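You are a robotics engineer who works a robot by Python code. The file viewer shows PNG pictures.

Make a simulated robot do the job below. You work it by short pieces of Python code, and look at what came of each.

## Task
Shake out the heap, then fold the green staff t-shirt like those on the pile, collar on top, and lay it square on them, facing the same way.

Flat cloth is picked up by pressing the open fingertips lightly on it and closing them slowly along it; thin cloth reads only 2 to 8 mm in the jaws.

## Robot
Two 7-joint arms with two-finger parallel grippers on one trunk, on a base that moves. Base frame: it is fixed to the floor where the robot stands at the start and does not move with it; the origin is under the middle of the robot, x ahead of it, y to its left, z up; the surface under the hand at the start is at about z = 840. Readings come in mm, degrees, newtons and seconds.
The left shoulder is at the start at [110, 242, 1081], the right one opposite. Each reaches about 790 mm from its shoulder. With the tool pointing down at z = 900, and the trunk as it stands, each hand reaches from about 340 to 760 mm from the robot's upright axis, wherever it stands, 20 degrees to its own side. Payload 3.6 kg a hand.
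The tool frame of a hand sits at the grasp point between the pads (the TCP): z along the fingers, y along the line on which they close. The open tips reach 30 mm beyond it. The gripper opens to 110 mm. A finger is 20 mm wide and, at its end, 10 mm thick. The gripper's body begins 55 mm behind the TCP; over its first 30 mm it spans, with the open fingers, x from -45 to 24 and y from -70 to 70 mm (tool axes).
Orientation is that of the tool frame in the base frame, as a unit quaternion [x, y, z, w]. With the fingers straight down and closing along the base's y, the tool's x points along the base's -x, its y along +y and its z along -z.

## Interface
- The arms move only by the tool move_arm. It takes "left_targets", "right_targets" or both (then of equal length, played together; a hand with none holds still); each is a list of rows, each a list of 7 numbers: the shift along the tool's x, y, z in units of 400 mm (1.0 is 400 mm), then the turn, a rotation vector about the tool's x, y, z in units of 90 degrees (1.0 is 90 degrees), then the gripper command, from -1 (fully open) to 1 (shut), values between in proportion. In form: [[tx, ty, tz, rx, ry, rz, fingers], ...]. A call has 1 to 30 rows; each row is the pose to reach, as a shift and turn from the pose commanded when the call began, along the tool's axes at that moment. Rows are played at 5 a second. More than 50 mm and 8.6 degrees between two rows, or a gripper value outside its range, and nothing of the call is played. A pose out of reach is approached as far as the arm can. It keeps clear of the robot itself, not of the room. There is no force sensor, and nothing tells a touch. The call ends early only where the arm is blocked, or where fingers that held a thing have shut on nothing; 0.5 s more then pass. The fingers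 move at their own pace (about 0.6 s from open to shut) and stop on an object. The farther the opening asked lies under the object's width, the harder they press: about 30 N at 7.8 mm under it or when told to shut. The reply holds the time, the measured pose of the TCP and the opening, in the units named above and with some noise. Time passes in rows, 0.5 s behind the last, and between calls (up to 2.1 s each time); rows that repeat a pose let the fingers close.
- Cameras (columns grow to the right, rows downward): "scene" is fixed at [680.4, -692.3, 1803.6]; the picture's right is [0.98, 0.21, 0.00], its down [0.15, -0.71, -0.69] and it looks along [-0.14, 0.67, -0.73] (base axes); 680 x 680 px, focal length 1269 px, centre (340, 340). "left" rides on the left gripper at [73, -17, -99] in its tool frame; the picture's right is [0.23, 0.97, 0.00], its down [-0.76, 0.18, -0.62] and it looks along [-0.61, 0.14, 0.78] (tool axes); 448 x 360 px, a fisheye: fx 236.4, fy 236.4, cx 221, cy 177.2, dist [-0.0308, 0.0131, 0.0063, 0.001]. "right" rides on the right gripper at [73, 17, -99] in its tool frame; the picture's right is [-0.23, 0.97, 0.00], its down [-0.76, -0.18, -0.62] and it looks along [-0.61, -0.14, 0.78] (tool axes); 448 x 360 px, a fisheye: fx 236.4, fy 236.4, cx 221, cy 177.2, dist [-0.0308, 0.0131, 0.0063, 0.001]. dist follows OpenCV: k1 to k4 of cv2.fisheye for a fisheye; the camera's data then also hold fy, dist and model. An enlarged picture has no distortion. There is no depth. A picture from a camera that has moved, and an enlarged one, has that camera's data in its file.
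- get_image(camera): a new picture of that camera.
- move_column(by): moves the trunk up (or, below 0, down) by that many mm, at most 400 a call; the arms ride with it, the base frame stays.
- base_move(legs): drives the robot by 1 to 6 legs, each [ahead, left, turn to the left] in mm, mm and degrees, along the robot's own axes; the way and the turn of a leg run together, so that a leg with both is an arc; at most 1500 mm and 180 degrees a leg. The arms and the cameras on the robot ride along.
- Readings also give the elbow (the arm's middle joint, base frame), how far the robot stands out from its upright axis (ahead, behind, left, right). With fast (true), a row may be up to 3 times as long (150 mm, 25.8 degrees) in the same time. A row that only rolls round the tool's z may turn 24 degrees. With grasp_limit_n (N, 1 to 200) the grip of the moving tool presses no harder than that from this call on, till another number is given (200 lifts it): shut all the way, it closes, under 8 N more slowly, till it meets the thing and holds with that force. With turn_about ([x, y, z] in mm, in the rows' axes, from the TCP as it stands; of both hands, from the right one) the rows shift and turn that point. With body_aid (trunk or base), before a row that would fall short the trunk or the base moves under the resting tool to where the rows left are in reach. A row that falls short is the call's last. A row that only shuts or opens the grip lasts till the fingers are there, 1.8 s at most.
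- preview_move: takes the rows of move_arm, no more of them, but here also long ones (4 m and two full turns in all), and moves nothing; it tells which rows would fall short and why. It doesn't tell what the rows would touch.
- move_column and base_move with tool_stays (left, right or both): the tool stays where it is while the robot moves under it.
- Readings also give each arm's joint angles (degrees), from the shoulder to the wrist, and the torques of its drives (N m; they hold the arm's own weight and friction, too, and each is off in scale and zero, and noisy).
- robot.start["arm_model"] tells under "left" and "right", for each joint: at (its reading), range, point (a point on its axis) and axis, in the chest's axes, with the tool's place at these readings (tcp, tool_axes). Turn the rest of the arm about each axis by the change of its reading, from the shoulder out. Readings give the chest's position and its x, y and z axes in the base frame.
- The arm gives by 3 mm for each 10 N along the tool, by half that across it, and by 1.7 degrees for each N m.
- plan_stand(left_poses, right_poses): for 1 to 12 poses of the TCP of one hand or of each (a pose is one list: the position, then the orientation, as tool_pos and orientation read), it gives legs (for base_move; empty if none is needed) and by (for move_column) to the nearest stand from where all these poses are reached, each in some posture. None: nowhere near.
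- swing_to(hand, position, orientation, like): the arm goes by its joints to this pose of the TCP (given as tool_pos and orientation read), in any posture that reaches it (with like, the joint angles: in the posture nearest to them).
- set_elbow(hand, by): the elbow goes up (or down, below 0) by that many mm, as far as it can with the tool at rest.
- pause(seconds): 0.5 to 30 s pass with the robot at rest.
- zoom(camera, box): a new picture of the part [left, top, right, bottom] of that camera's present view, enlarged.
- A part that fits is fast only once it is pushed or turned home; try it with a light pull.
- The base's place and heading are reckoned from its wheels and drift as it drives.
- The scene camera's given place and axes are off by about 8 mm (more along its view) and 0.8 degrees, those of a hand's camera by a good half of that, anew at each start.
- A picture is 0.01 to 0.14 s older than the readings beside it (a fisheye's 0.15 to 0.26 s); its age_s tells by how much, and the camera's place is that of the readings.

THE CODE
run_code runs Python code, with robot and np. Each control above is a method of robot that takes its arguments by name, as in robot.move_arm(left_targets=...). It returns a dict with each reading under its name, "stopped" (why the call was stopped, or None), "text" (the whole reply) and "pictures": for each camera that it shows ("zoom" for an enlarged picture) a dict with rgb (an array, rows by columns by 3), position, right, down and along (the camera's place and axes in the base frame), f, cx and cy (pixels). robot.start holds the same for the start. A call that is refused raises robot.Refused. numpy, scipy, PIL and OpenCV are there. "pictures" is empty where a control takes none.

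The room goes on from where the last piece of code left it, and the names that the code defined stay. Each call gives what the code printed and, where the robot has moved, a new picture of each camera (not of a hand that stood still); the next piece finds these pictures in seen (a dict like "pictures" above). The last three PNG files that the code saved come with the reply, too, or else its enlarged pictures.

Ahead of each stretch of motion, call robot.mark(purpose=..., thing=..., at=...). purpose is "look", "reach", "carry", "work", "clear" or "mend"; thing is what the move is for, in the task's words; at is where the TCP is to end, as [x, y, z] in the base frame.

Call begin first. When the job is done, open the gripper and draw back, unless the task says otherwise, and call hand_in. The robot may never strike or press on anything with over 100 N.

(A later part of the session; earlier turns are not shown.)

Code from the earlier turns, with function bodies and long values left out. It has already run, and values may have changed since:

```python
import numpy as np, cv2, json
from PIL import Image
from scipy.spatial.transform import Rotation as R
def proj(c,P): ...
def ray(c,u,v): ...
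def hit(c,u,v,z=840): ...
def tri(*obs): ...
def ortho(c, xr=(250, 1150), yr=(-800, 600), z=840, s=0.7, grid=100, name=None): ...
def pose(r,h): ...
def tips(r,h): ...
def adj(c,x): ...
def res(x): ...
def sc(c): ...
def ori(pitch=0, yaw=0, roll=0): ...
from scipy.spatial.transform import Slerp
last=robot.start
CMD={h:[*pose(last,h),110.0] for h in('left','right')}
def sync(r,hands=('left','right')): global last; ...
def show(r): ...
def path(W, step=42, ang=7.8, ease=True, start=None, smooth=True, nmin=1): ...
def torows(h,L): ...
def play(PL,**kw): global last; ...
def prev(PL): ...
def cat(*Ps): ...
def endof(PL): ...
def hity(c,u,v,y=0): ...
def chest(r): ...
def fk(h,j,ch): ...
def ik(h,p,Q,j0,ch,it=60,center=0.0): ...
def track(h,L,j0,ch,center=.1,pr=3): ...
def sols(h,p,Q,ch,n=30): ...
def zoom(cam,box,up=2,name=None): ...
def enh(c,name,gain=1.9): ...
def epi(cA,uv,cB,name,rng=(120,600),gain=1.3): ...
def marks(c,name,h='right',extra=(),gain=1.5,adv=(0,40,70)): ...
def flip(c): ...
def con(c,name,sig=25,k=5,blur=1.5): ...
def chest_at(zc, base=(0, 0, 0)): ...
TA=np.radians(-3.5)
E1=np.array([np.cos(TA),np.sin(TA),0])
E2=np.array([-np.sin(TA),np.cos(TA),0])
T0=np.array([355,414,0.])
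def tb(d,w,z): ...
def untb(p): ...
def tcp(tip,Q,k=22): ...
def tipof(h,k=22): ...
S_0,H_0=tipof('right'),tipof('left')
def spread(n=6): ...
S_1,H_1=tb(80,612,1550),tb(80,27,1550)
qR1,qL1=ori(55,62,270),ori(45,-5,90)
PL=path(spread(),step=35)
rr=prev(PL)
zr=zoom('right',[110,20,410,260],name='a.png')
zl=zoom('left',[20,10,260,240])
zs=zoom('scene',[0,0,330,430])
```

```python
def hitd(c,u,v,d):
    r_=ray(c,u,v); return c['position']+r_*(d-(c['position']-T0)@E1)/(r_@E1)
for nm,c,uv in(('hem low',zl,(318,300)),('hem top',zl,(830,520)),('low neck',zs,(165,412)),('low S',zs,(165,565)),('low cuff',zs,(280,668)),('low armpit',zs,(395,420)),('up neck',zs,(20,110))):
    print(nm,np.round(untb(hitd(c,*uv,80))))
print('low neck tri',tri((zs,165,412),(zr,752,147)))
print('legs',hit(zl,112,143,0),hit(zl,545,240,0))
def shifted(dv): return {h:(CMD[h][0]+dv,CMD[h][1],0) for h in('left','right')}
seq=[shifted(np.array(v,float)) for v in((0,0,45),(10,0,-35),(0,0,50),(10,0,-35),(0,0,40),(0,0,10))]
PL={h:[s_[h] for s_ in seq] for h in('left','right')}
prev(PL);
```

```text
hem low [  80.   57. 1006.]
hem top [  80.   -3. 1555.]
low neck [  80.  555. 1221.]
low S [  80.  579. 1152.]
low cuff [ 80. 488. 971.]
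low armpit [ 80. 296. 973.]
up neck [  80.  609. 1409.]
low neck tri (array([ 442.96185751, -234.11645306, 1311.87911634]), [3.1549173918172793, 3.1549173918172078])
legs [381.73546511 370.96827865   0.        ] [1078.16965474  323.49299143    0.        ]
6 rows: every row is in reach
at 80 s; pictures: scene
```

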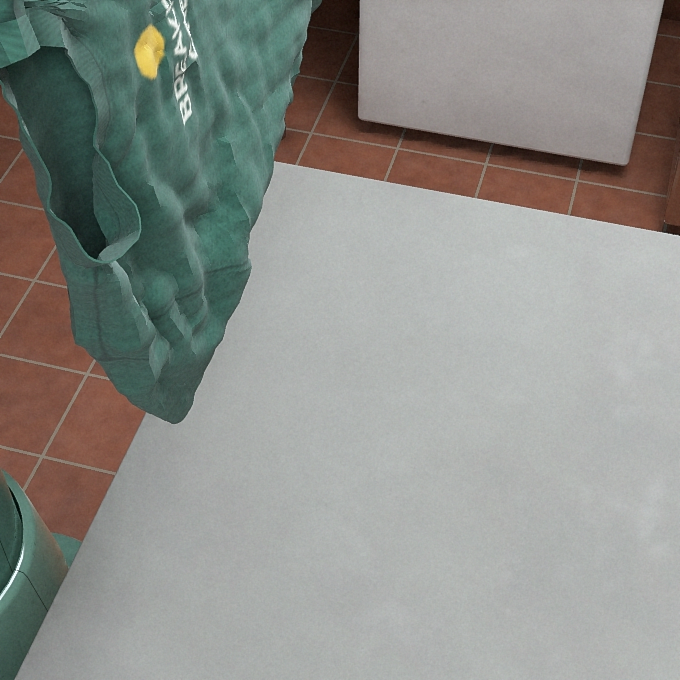

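```python
PL['left']=[(p+E2*10,q,g) for p,q,g in PL['left']]
robot.mark(purpose='work',thing='green staff t-shirt, shake it out with both hands',at=list(map(float,np.round(PL['left'][-1][0]))))
r=play(PL,fast=True); show(r); print(r['left_joint torques'],r['right_joint torques'])
zr=zoom('right',[130,100,270,220],name='a.png')
```

```text
t 81.7 stopped: None base [-0.6, 0.5, 0.1] chest [3.1, 0.2, 1485.3] trunk [-599.0, 164.0] out [450.0, 270.0, 610.0, 600.0]
  left [ 417.1  393.  1577.6] z [ 0.7  -0.06 -0.71] y [ 0.71 -0.06  0.7 ] gap 3.4 j [88.0, 73.0, -38.9, 112.5, 124.7, -120.8, -18.8] el [132.0, 535.0, 1503.1]
  right [ 388.8 -218.9 1572. ] z [ 0.38  0.73 -0.57] y [-0.27 -0.5  -0.82] gap 2.5 j [143.8, 71.5, -113.2, 115.4, -63.4, 64.8, 52.5] el [106.0, -529.0, 1578.1]
[9.08, 1.31, 5.64, -0.89, -0.52, 0.14, -0.13] [8.69, -7.76, 5.79, -2.72, 0.09, -0.6, -0.14]
at 82 s; pictures: scene, right, left, a.png
```

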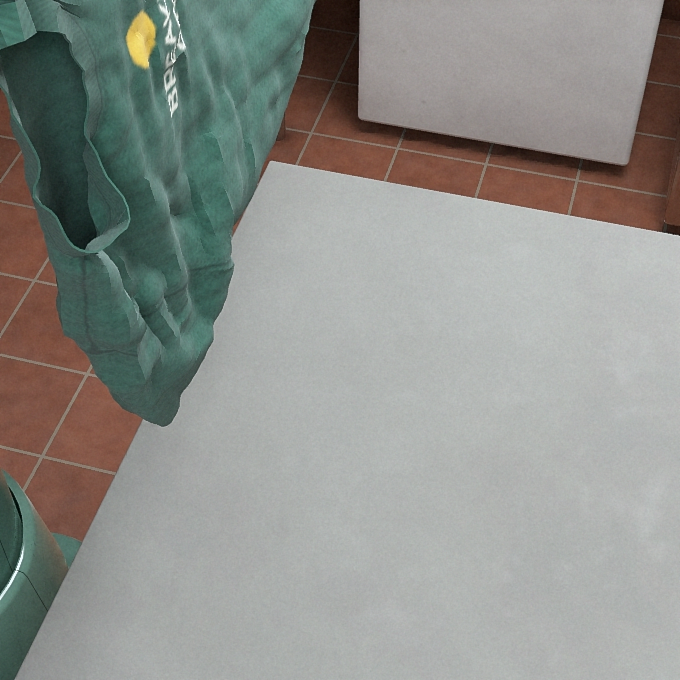

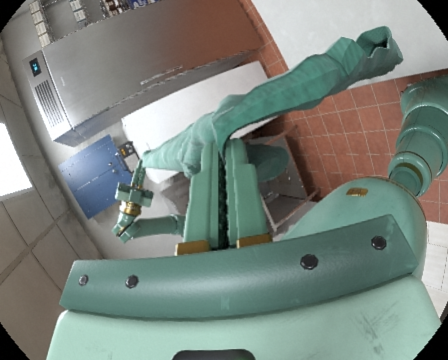

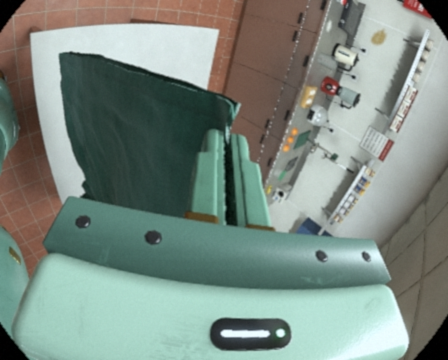

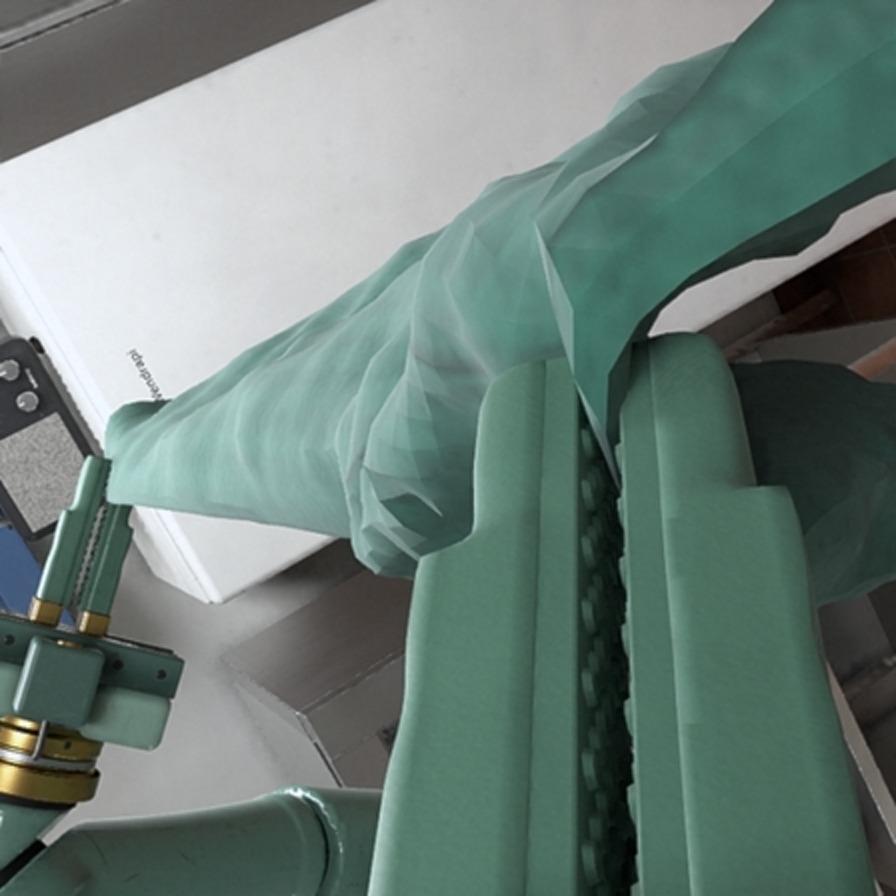

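```python
WS,WH=610,16
def both(d,z,qR,qL,dS=0,dH=0,zS=0,zH=0,wS=None,wH=None):
    return {'right':(tcp(tb(d+dS,wS or WS,z+zS),qR),qR,0),'left':(tcp(tb(d+dH,wH or WH,z+zH),qL),qL,0)}
def seqW(*L): return {h:[x[h] for x in L] for h in L[0]}
PL=path(seqW(both(-30,1560,ori(35,65,270),ori(25,0,90))),step=22,ang=5); prev(PL)
jl=track('left',PL['left'],last['left_joint angles'],chest(last),pr=9); jr=track('right',PL['right'],last['right_joint angles'],chest(last),pr=9)
for h,j0 in(('left',jl),('right',jr)):
    p,Q,_=PL[h][-1]; j,ep,ea,pts=ik(h,p-[0,0,380],Q,j0,chest_at(1106),it=80,center=.1); print(h,np.round(j),round(ep),round(ea),np.round(pts[3]))
```

```text
6 rows: every row is in reach
0 [ 408.  394. 1576.] [  92.   75.  -44.  113.  127. -121.  -18.] 0.0 0.0 el [ 124.  537. 1510.]
5 [ 315.  400. 1580.] [ 147.   79.  -95.  114.  163. -143.    4.] 0.0 0.0 el [  74.  542. 1558.]
0 [ 378. -216. 1573.] [ 136.   72. -103.  116.  -69.   70.   55.] 0.0 0.0 el [ 113. -529. 1570.]
5 [ 282. -204. 1578.] [130.  69. -79. 124. -80. 100.  62.] 0.0 0.0 el [ 126. -522. 1579.]
left [  61.  122.   -2.  123.  164. -112.  -27.] 0 0 [   3.  506. 1235.]
right [140.  73. -60. 134. -74. 106.  71.] 0 0 [ 192. -532. 1182.]
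at 84 s; pictures: scene
```

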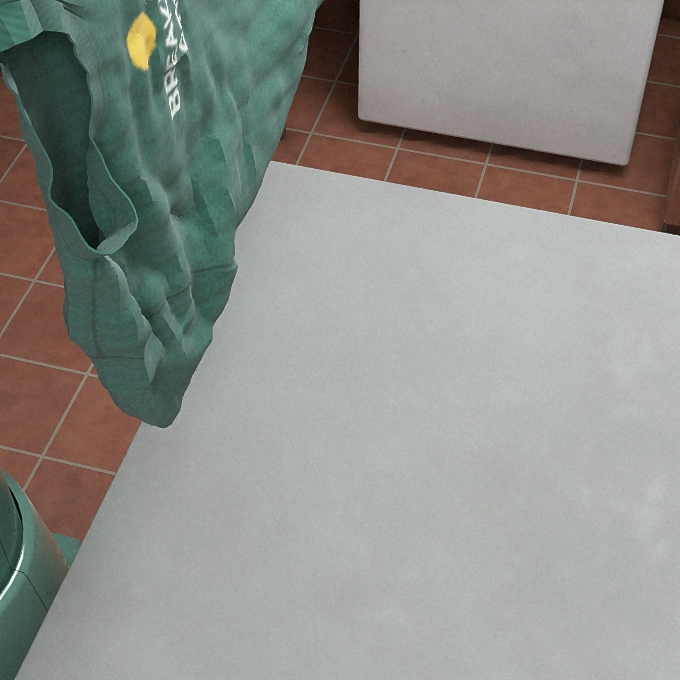

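```python
for z,pr_,pl_,yl,d in((1490,35,35,-15,-25),(1520,35,40,-25,-25),(1430,35,30,-15,-25),(1380,35,30,-15,-25)):
    PL=path(seqW(both(10,1540,ori(42,64,270),ori(40,-8,90)),both(d,z,ori(pr_,65,270),ori(pl_,yl,90))),step=25,ang=5); print(z); prev(PL)
    jl=track('left',PL['left'],last['left_joint angles'],chest(last),pr=0); jr=track('right',PL['right'],last['right_joint angles'],chest(last),pr=0); print(np.round(jl),np.round(jr))
    for h,j0 in(('left',jl),('right',jr)):
        p,Q,_=PL[h][-1]; j=j0
        for dz in(100,200,300,380): j,ep,ea,pts=ik(h,p-[0,0,dz],Q,j,chest_at(1486-dz),it=40,center=.1)
        print('  ',h,np.round(j),round(ep),round(ea),np.round(pts[3]))
```

```text
1490
7 rows: every row is in reach
[  88.   98.  -48.  127.  138. -106.  -38.] [122.  75. -82. 134. -83.  90.  65.]
   left [ 95. 119. -39. 135. 149. -97. -50.] 0 0 [ -25.  523. 1145.]
   right [131.  81. -62. 144. -75.  96.  71.] 4 1 [ 168. -545. 1148.]
1520
8 rows: every row is in reach
[  89.   99.  -46.  122.  144. -103.  -53.] [124.  72. -79. 130. -82.  95.  63.]
   left [ 99. 117. -40. 129. 156. -99. -61.] 0 0 [ -20.  527. 1135.]
   right [131.  77. -57. 140. -75. 101.  72.] 0 0 [ 182. -540. 1158.]
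1430
9 rows: every row is in reach
[ 83. 101. -55. 131. 130. -97. -43.] [113.  79. -84. 141. -88.  82.  67.]
   left [ 93. 122. -50. 141. 140. -90. -54.] 0 0 [ -33.  519. 1146.]
   right [ 152.   84. -100.  144.  -75.   90.   62.] 30 7 [ 151. -549. 1145.]
1380
11 rows: right hand would fall short: row 11 (row 11: joint 4 at its end (1 is at the shoulder); short by 13.0 mm and 0.0 degrees; the last pose is in reach with the trunk moved by -50.0 mm; with body_aid the robot looks for a place from which the rows are in reach)
[ 80. 105. -64. 135. 119. -84. -49.] [106.  82. -88. 144. -94.  75.  67.]
   left [ 94. 124. -62. 144. 129. -79. -60.] 3 1 [ -44.  514. 1142.]
   right [ 152.   86. -115.  144.  -79.   83.   56.] 44 11 [ 146. -551. 1129.]
at 85 s; pictures: scene
```

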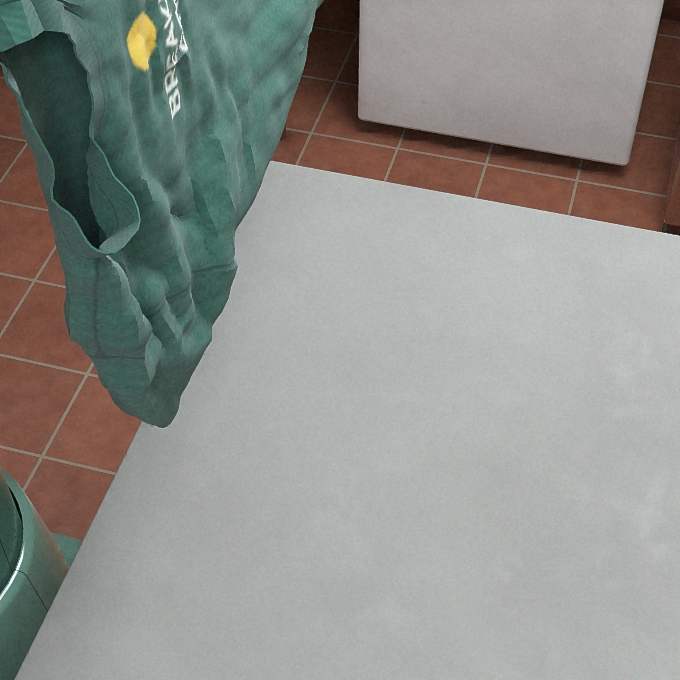

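```python
qRa,qLa=ori(33,65,270),ori(40,-20,90)
PL=path(seqW(both(-25,1525,qRa,qLa)),step=22,ang=5); rr=prev(PL)
robot.mark(purpose='carry',thing='green staff t-shirt, to lay it face down on the table',at=list(map(float,np.round(tb(470,WS,950)))))
if 'every row' in rr['text']:
    r=play(PL); show(r)
    r=robot.move_column(by=-380); sync(r); show(r)
```

```text
6 rows: every row is in reach
t 86.7 stopped: None base [-0.5, 0.5, 0.1] chest [2.9, 0.2, 1486.0] trunk [-599.0, 164.0] out [350.0, 270.0, 620.0, 600.0]
  left [ 314.5  403.9 1544.6] z [ 0.6  -0.22 -0.77] y [ 0.72 -0.26  0.64] gap 3.4 j [82.3, 98.3, -37.5, 122.7, 142.8, -104.5, -45.1] el [-1.0, 553.0, 1513.1]
  right [ 287.5 -205.8 1542.3] z [ 0.23  0.5  -0.84] y [-0.35 -0.76 -0.55] gap 2.5 j [149.9, 70.3, -107.3, 128.4, -73.9, 89.0, 60.2] el [96.8, -526.1, 1595.0]
t 92.3 stopped: None base [-0.5, 0.5, 0.1] chest [82.5, 0.0, 1106.6] trunk [-219.0, 544.0] out [350.0, 270.0, 580.0, 600.0]
  left [ 314.4  404.8 1165.2] z [ 0.6  -0.22 -0.77] y [ 0.72 -0.26  0.64] gap 3.4 j [85.1, 125.5, -31.7, 129.8, 155.6, -88.0, -65.8] el [-51.0, 504.1, 1178.1]
  right [ 287.1 -205.  1163.5] z [ 0.23  0.49 -0.84] y [-0.35 -0.76 -0.54] gap 2.5 j [121.2, 72.4, -46.7, 138.4, -79.4, 107.8, 72.0] el [203.9, -533.0, 1157.0]
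at 92 s; pictures: scene, right, left
```

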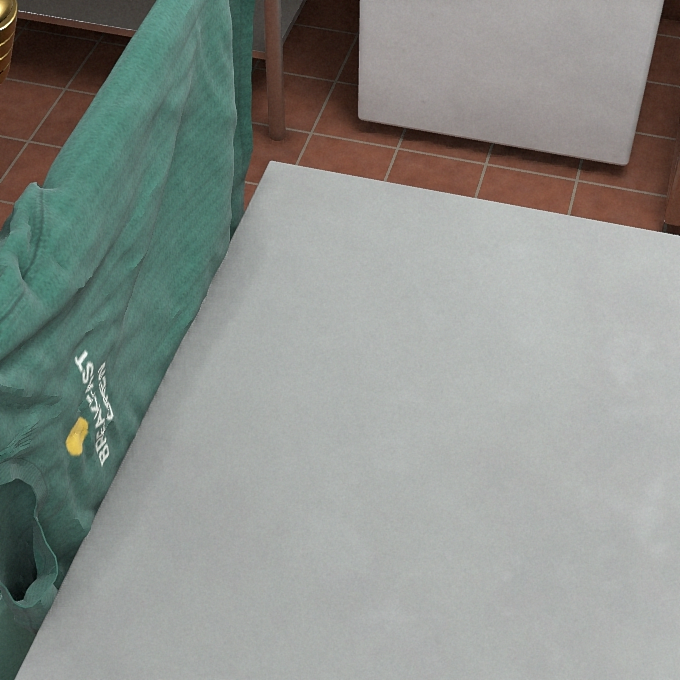

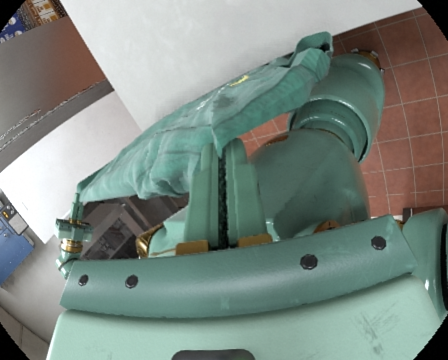

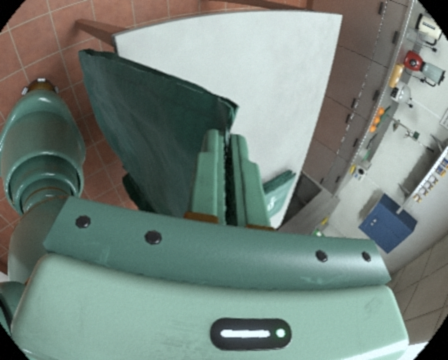

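```python
for h in CMD: CMD[h][2]=0
qRb,qLb=ori(50,55,270),ori(48,-5,90)
PL=path(seqW(both(130,1085,ori(42,62,270),ori(44,-12,90)),both(350,1000,qRb,qLb)),step=28,ang=5); rr=prev(PL)
if 'every row' in rr['text']:
    r=play(PL); show(r)
    ortho(sc(r['pictures']['scene']),xr=(280,900),yr=(-330,480),z=845,s=1.1,grid=100,name='a.png')
```

```text
16 rows: every row is in reach
t 97.3 stopped: None base [-0.5, 0.5, 0.1] chest [83.4, 0.3, 1106.1] trunk [-219.0, 544.0] out [720.0, 270.0, 540.0, 540.0]
  left [ 687.2  378.2 1013.1] z [ 0.74 -0.06 -0.67] y [ 0.67 -0.06  0.74] gap 3.4 j [71.4, 48.5, -32.2, 88.9, 77.2, -88.2, -48.2] el [301.3, 464.9, 1007.0]
  right [ 658.8 -231.3 1013.8] z [ 0.44  0.62 -0.65] y [-0.37 -0.53 -0.76] gap 2.5 j [90.9, 50.5, -64.2, 83.8, -97.6, 70.2, 42.7] el [318.1, -465.9, 1067.1]
Traceback (most recent call last):
  File "code55", line 7, in <module>
    ortho(sc(r['pictures']['scene']),xr=(280,900),yr=(-330,480),z=845,s=1.1,grid=100,name='a.png')
             ~~~~~~~~~~~~~^^^^^^^^^
KeyError: 'scene'
at 97 s; pictures: scene, right, left
```

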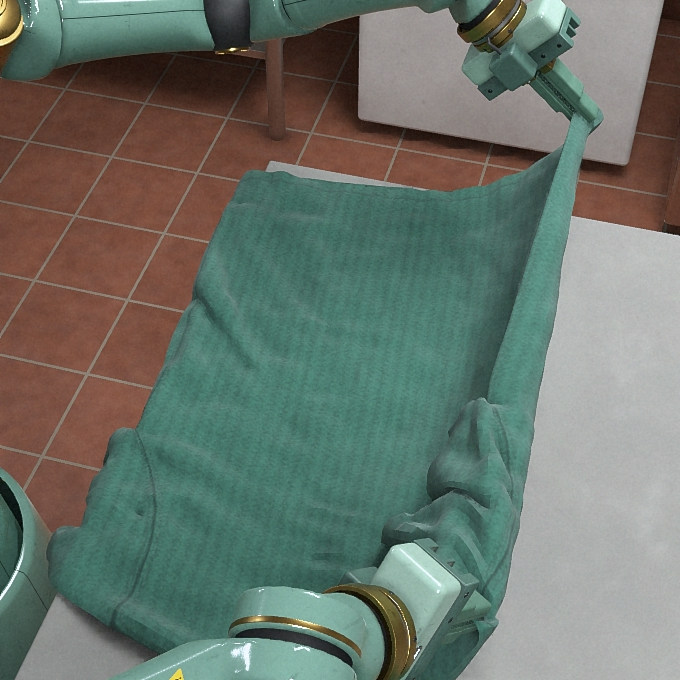

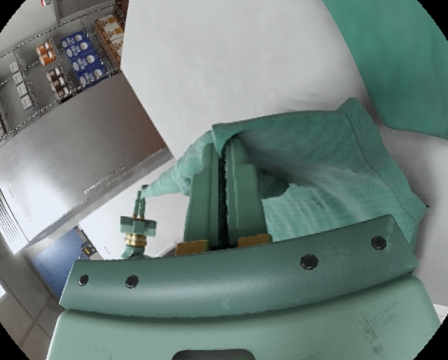

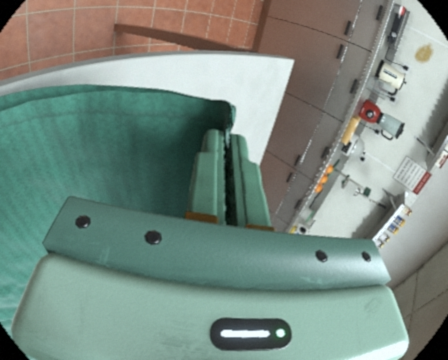

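```python
def tortho(c,dr=(-150,650),wr=(-80,800),z=845,s=1.1,name=None,grid=100,gain=1.25,extra=()):
    # table frame: up = away from the robot (d), right = along the table (w)
    Wd=int((wr[1]-wr[0])*s); Hh=int((dr[1]-dr[0])*s)
    ww=wr[0]+(np.arange(Wd)+.5)/s; dd=dr[1]-(np.arange(Hh)+.5)/s
    Wm,Dm=np.meshgrid(ww,dd); P=T0+Dm[...,None]*E1-Wm[...,None]*E2+[0,0,z]
    uv=proj(c,P).astype(np.float32)
    im=cv2.remap(np.ascontiguousarray(c['rgb']),uv[...,0],uv[...,1],cv2.INTER_CUBIC)
    im=np.clip(im*float(gain),0,255).astype(np.uint8); ov=im.copy()
    ds=range(int(np.ceil(dr[0]/grid))*grid,int(dr[1])+1,grid); ws=range(int(np.ceil(wr[0]/grid))*grid,int(wr[1])+1,grid)
    for d in ds: cv2.line(ov,(0,int((dr[1]-d)*s)),(Wd,int((dr[1]-d)*s)),(255,255,0),1)
    for w in ws: cv2.line(ov,(int((w-wr[0])*s),0),(int((w-wr[0])*s),Hh),(255,255,0),1)
    im=cv2.addWeighted(im,.72,ov,.28,0)
    for d in ds: cv2.putText(im,str(d),(2,int((dr[1]-d)*s)-2),0,.45,(255,0,0),1)
    for w in ws: cv2.putText(im,str(w),(int((w-wr[0])*s)+2,12),0,.45,(0,0,255),1)
    for d,w in extra: cv2.circle(im,(int((w-wr[0])*s),int((dr[1]-d)*s)),4,(255,0,0),-1)
    if name: Image.fromarray(im).save(name)
    return im
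def scene(): return sc(robot.get_image(camera='scene')['pictures']['scene'])
s=sc(seen['scene']); tortho(s,name='a.png')
tortho(seen['right'],name='b.png',gain=1);
zs=zoom('scene',[150,140,350,400]); enh(zs,'c.png',1.3)
```

```text
at 98 s; pictures: a.png, b.png, c.png
```

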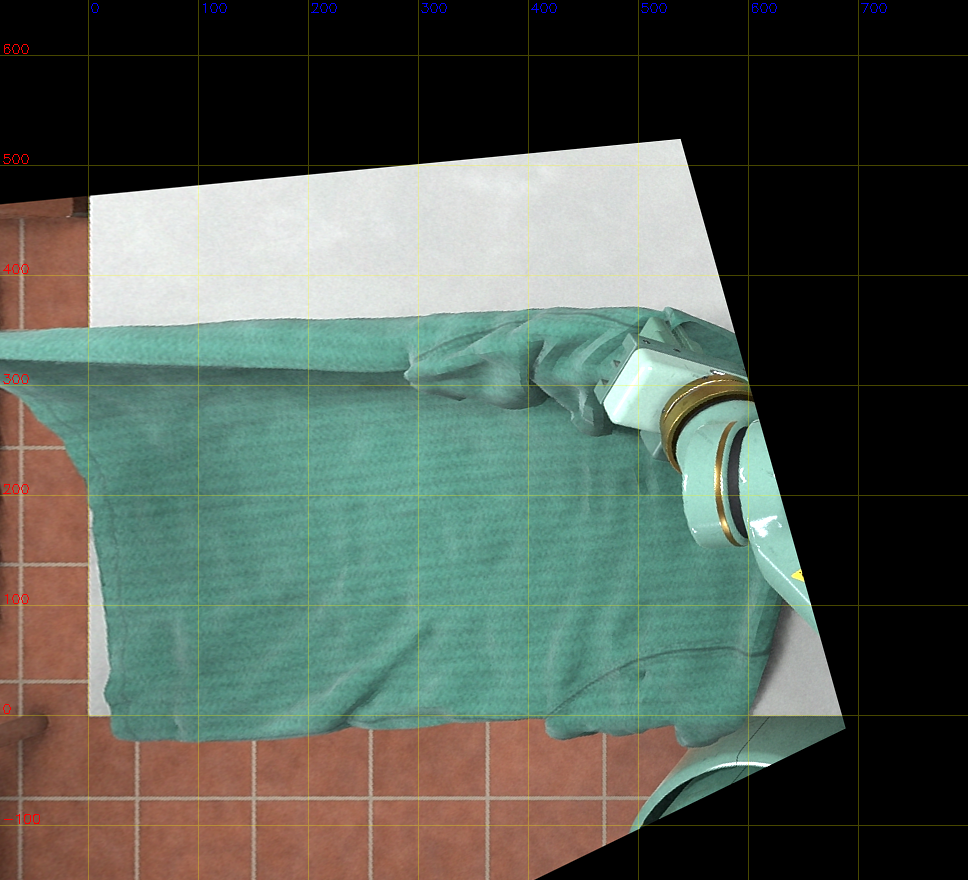

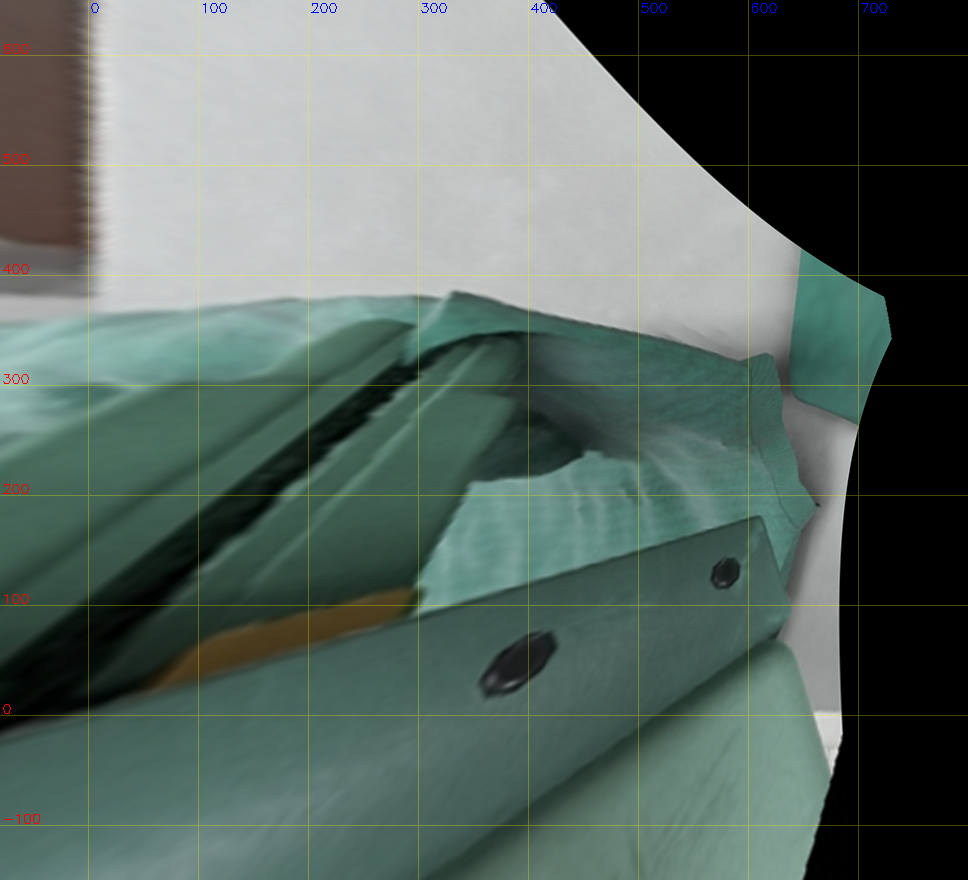

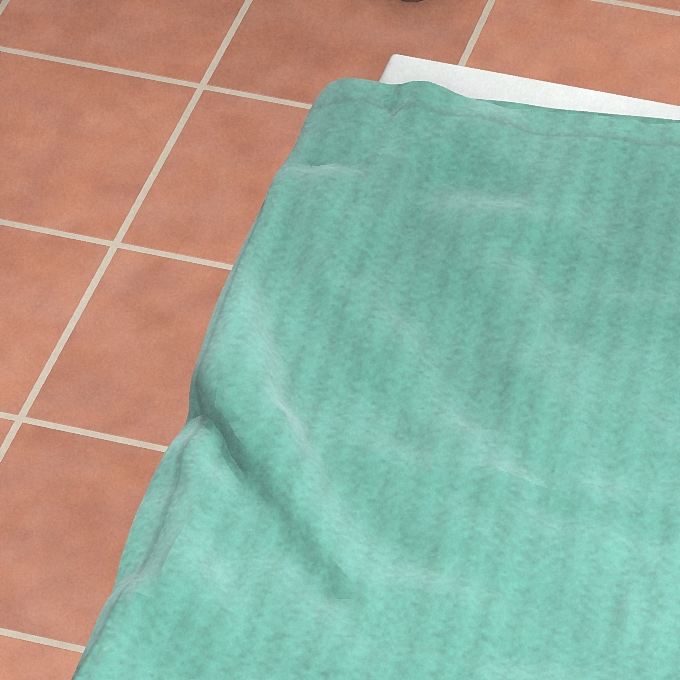

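```python
r=robot.base_move(legs=[[80,10,0]]); sync(r); show(r)
for h in CMD: CMD[h][2]=0
print(untb(tipof('left')),untb(tipof('right')))
uS=untb(tipof('right')); WS=uS[1]; WH=WS-592
PL=path({'left':[(tcp(tb(uS[0]+45,WH,1003),ori(52,-5,90)),ori(52,-5,90),0)]},step=20); rr=prev(PL)
if 'every row' in rr['text']: r=play(PL); show(r)
s=scene(); tortho(s,name='a.png');
```

```text
t 100.7 stopped: None base [77.7, 11.3, 0.2] chest [162.8, 10.0, 1106.1] trunk [-219.0, 544.0] out [720.0, 300.0, 540.0, 540.0]
  left [ 767.   388.1 1012.9] z [ 0.74 -0.06 -0.67] y [ 0.67 -0.06  0.74] gap 3.4 j [71.4, 48.4, -32.2, 88.8, 77.2, -88.0, -48.3] el [380.0, 475.2, 1007.0]
  right [ 737.4 -221.3 1013.2] z [ 0.44  0.62 -0.65] y [-0.37 -0.53 -0.76] gap 2.5 j [90.8, 50.6, -64.2, 84.0, -97.6, 70.1, 42.9] el [397.1, -456.0, 1067.0]
[429.1313914    1.06012998 998.14973884] [429.30398177 596.47881087 998.99661559]
4 rows: every row is in reach
t 102.1 stopped: None base [77.8, 11.3, 0.2] chest [162.4, 9.9, 1106.1] trunk [-219.0, 544.0] out [760.0, 300.0, 520.0, 540.0]
  left [ 810.6  381.8 1016.8] z [ 0.79 -0.07 -0.61] y [ 0.61 -0.06  0.79] gap 3.4 j [74.7, 42.1, -32.6, 78.7, 70.8, -80.2, -55.7] el [405.0, 449.1, 1006.9]
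  right [ 737.1 -221.4 1013.5] z [ 0.44  0.62 -0.65] y [-0.37 -0.53 -0.76] gap 2.5 j [90.8, 50.6, -64.2, 84.0, -97.6, 70.1, 42.9] el [397.1, -456.0, 1067.0]
at 102 s; pictures: scene, right, left, a.png
```

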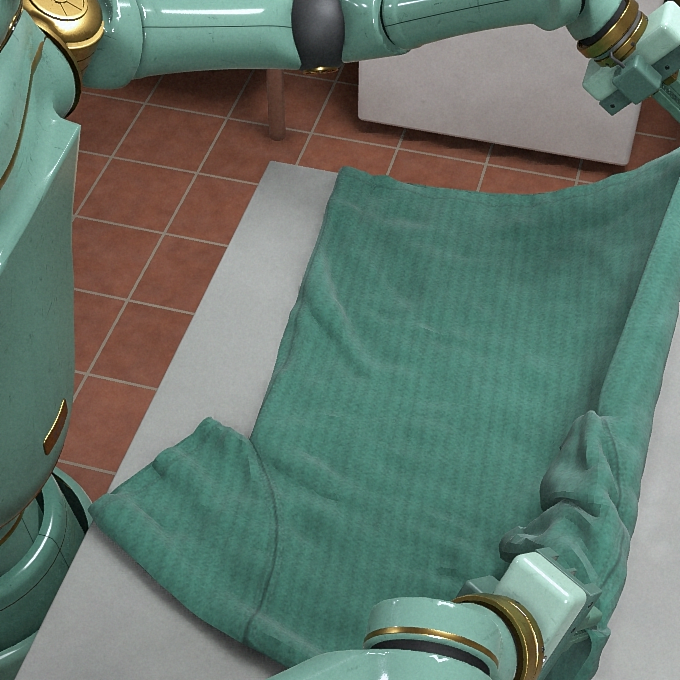

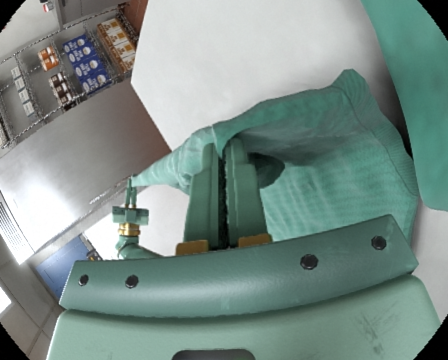

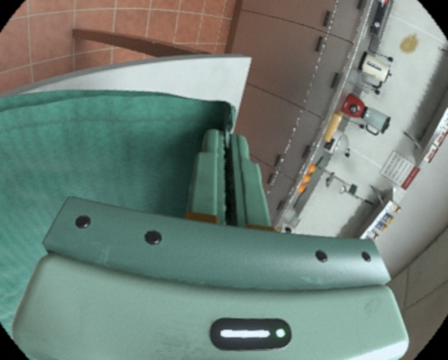

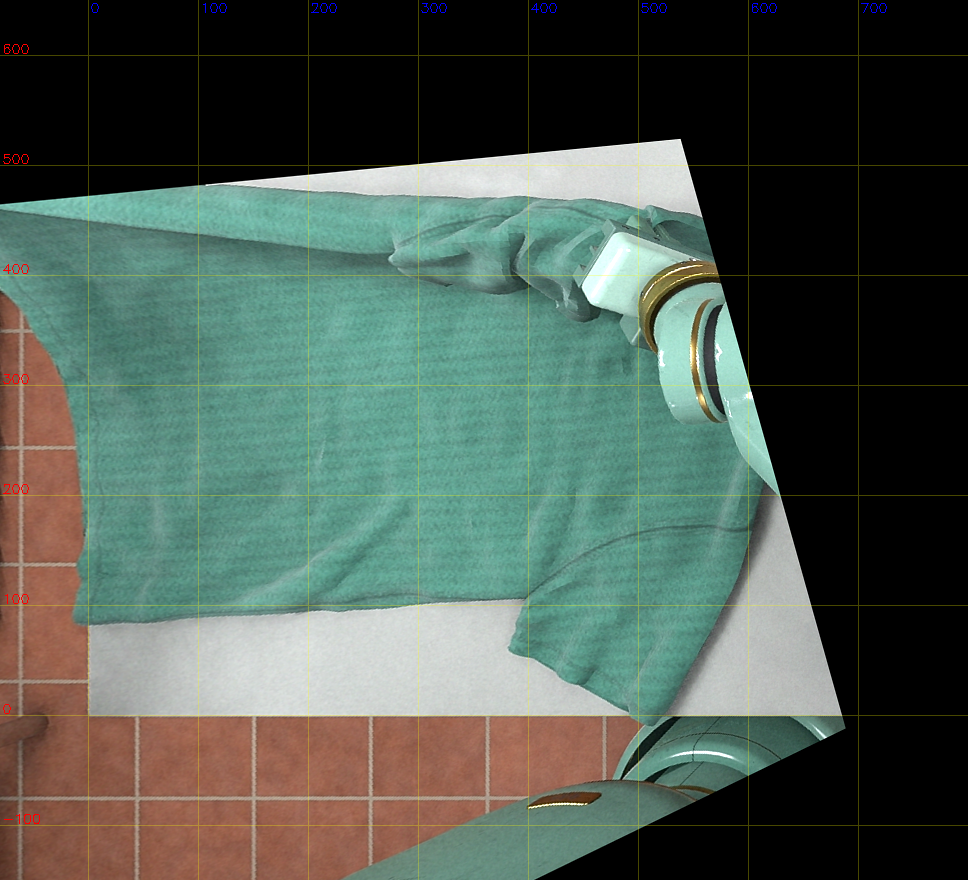

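```python
def hitw(c,u,v,w):
    r_=ray(c,u,v); return c['position']+r_*(-w-(c['position']-T0)@E2)/(r_@E2)
for w in(-10,-20):
    pts=np.array([untb(hitw(s,u,v,w)) for u,v in((342,168),(380,177),(420,186),(470,192),(520,194),(560,190),(600,181),(640,167),(679,150))])
    pts=np.vstack([pts,untb(tipof('left',12))]); print(np.round(pts[:,[0,2]]).tolist(),np.linalg.norm(np.diff(pts[:,[0,2]],axis=0),axis=1).sum())
zr=zoom('right',[240,50,440,250],name='a.png')
tortho(zr,dr=(100,550),wr=(350,800),z=848,s=2,grid=50,gain=1,name='b.png');
zl=zoom('left',[0,60,260,260],name='c.png')
```

```text
[[83.0, 843.0], [129.0, 840.0], [177.0, 838.0], [235.0, 842.0], [292.0, 853.0], [335.0, 869.0], [376.0, 891.0], [415.0, 920.0], [450.0, 951.0], [466.0, 1009.0]] 458.3978167959802
[[81.0, 835.0], [127.0, 832.0], [175.0, 829.0], [234.0, 834.0], [291.0, 844.0], [335.0, 860.0], [376.0, 883.0], [415.0, 912.0], [450.0, 943.0], [466.0, 1009.0]] 469.37482082874504
at 103 s; pictures: a.png, b.png, c.png
```

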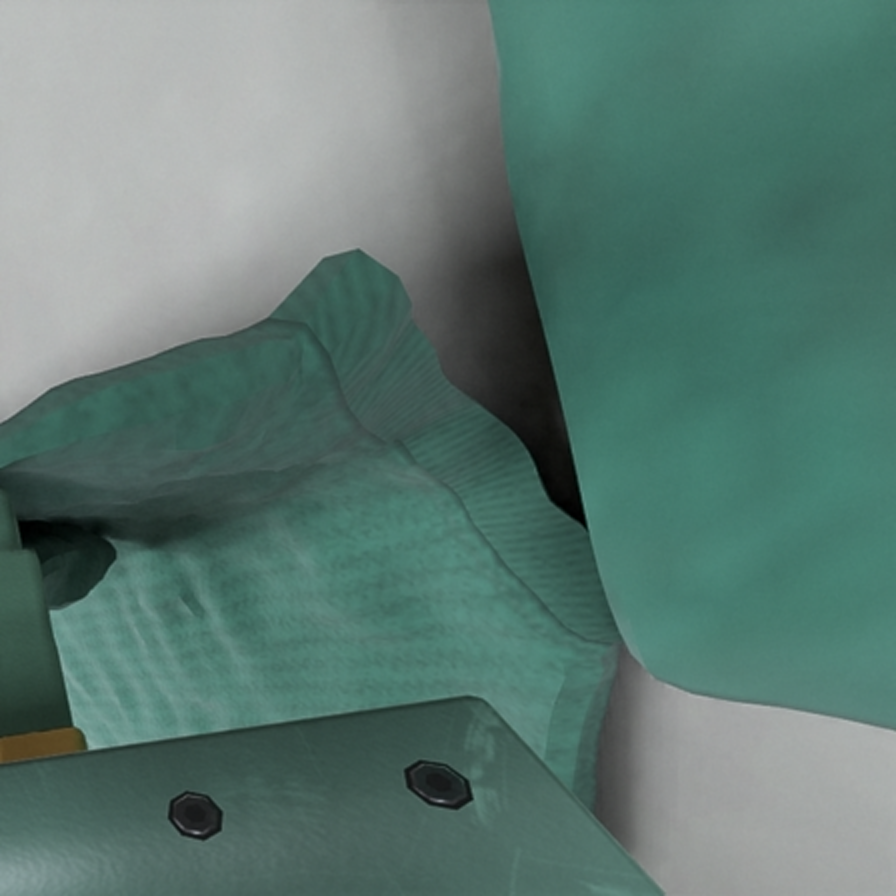

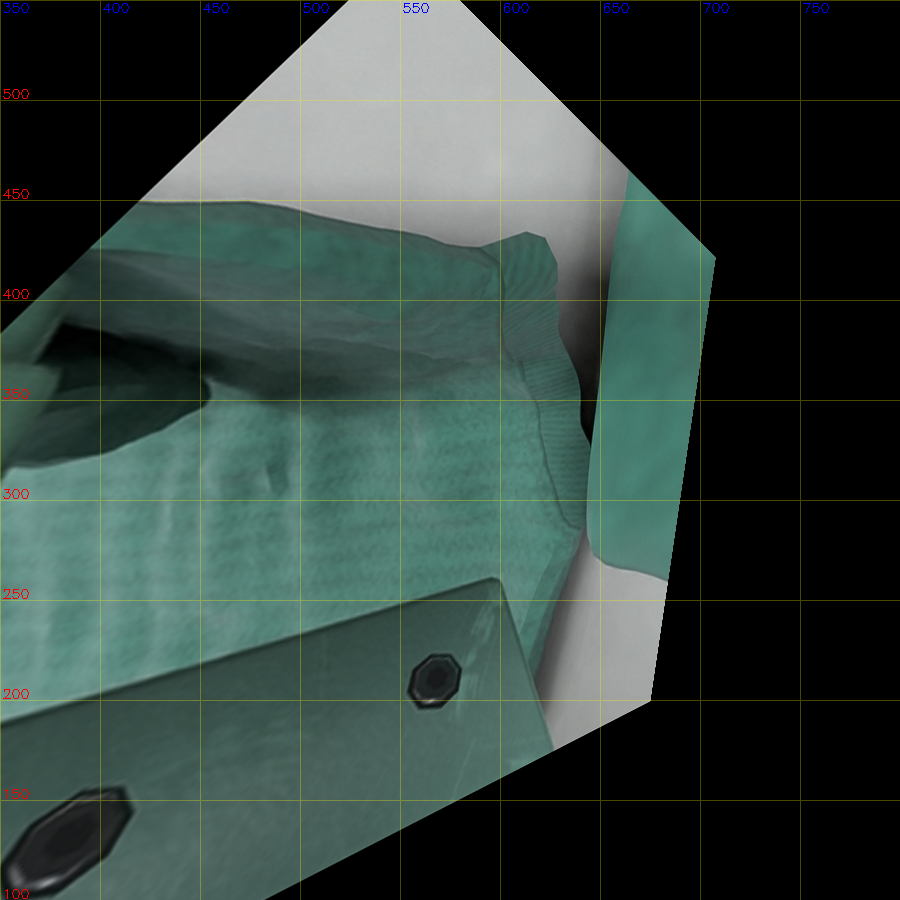

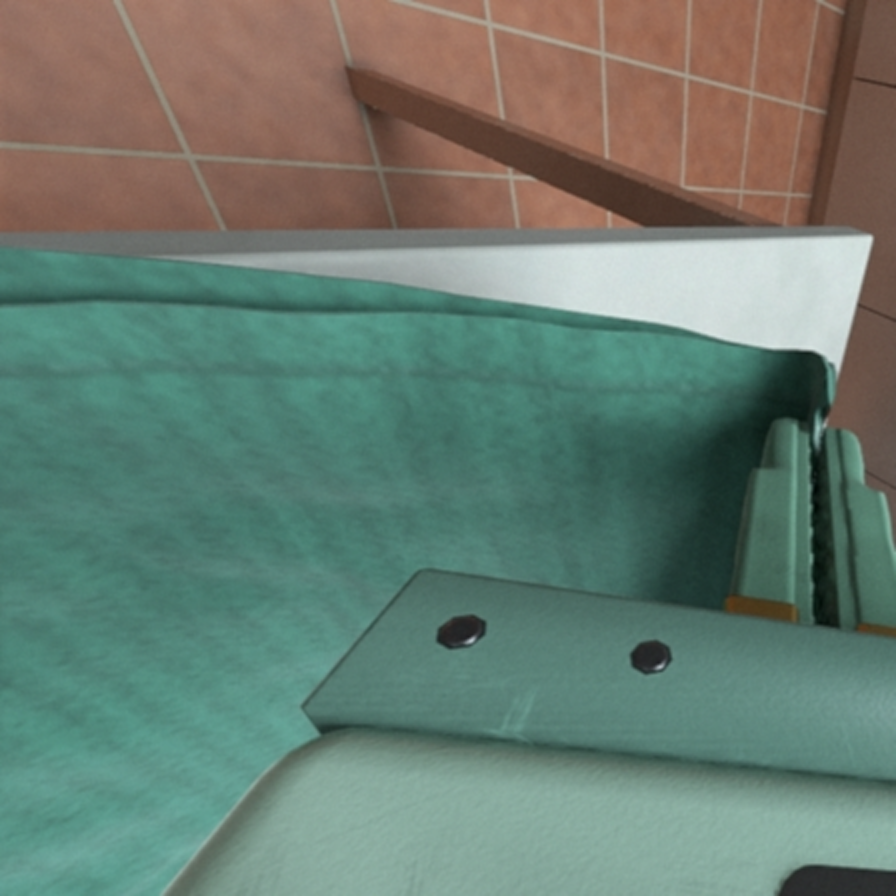

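```python
def two(dS,wS,zS,qR,dH,wH,zH,qL,g=0):
    return {'right':(tcp(tb(dS,wS,zS),qR),qR,g),'left':(tcp(tb(dH,wH,zH),qL),qL,g)}
qRc,qLc=ori(32,55,270),ori(42,-3,90)
W=seqW(two(474,596,935,ori(44,52,270),470,5,950,ori(50,-5,90)),
       two(484,597,903,ori(38,53,270),425,7,918,ori(46,-4,90)),
       two(456,598,872,qRc,370,12,872,qLc))
PL=path(W,step=16,ang=5); rr=prev(PL)
robot.mark(purpose='work',thing='green staff t-shirt, fold the far side onto the back',at=list(map(float,np.round(PL['left'][-1][0]))))
if 'every row' in rr['text']:
    r=play(PL); show(r); s=scene(); tortho(s,name='a.png'); zr=zoom('right',[160,20,440,260],name='b.png')
```

```text
14 rows: every row is in reach
t 106.1 stopped: None base [77.8, 11.3, 0.2] chest [162.3, 9.9, 1106.1] trunk [-219.0, 544.0] out [730.0, 300.0, 570.0, 490.0]
  left [708.1 380.2 888.2] z [ 0.67 -0.03 -0.74] y [ 0.74 -0.04  0.67] gap 3.4 j [52.3, 55.1, -33.4, 100.8, 69.4, -79.0, -40.5] el [321.1, 498.0, 968.0]
  right [ 766.8 -219.9  891.4] z [ 0.3   0.43 -0.85] y [-0.49 -0.69 -0.53] gap 2.5 j [90.6, 38.8, -76.1, 66.5, -105.9, 75.0, 36.9] el [438.1, -405.1, 1052.0]
at 106 s; pictures: scene, right, left, a.png, b.png
```

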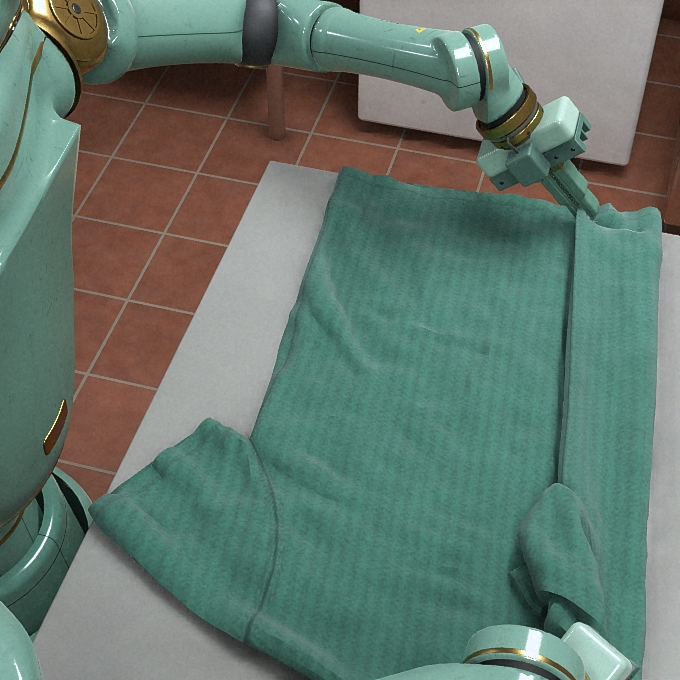

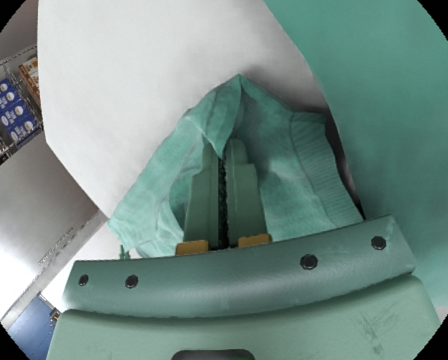

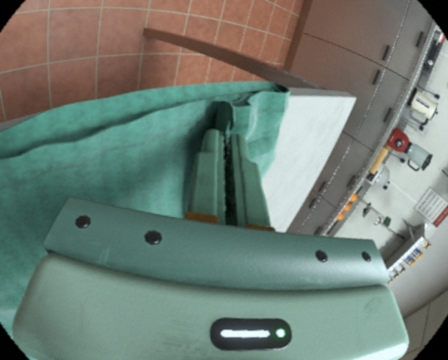

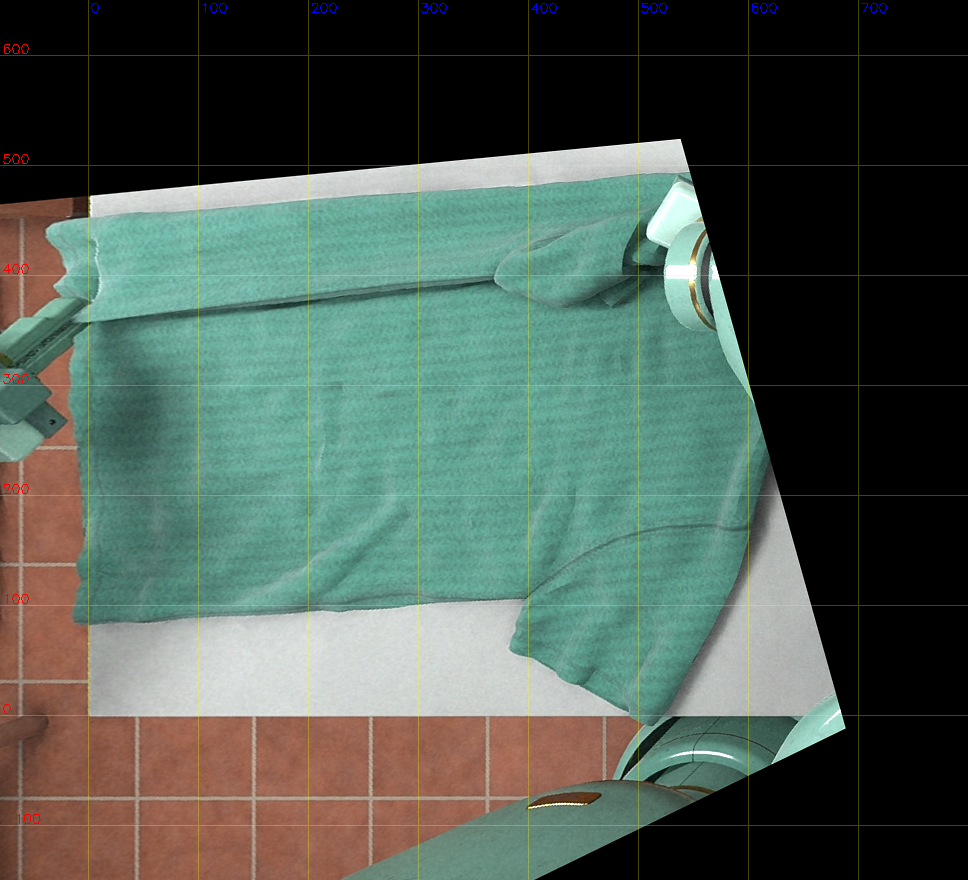

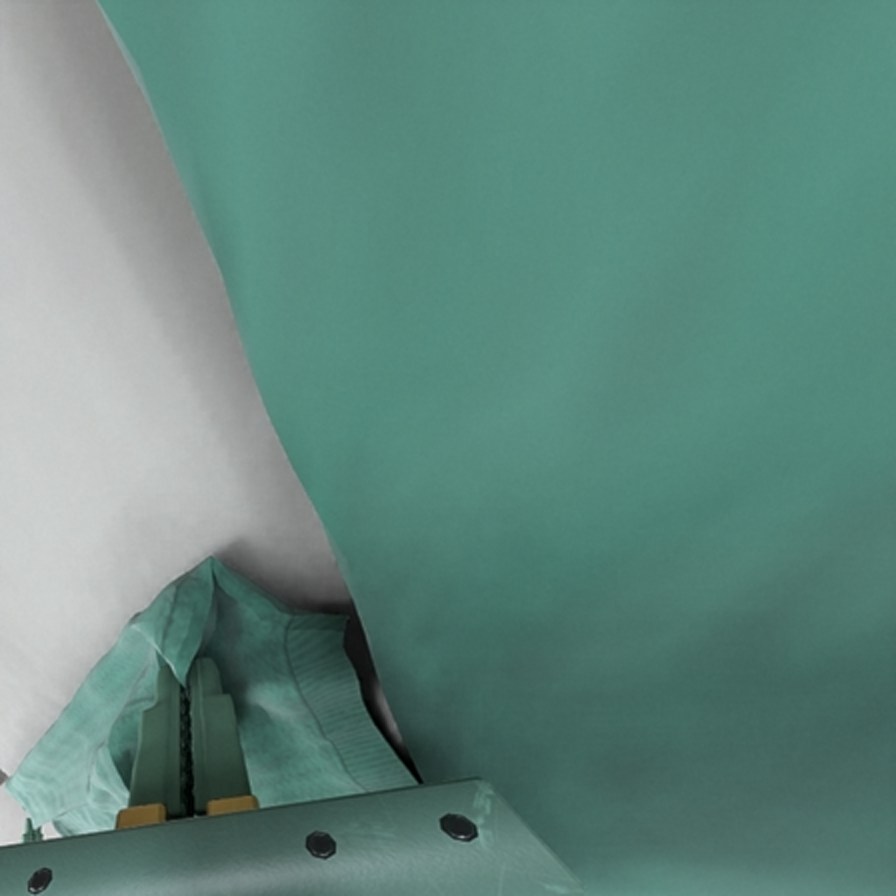

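```python
zs=zoom('scene',[480,470,680,670]); enh(zs,'a.png',1.4)
zr=zoom('right',[150,65,330,245],name='b.png')
tortho(zr,dr=(300,550),wr=(450,700),z=850,s=3,grid=50,gain=1,name='c.png');
```

```text
at 106 s; pictures: a.png, b.png, c.png
```

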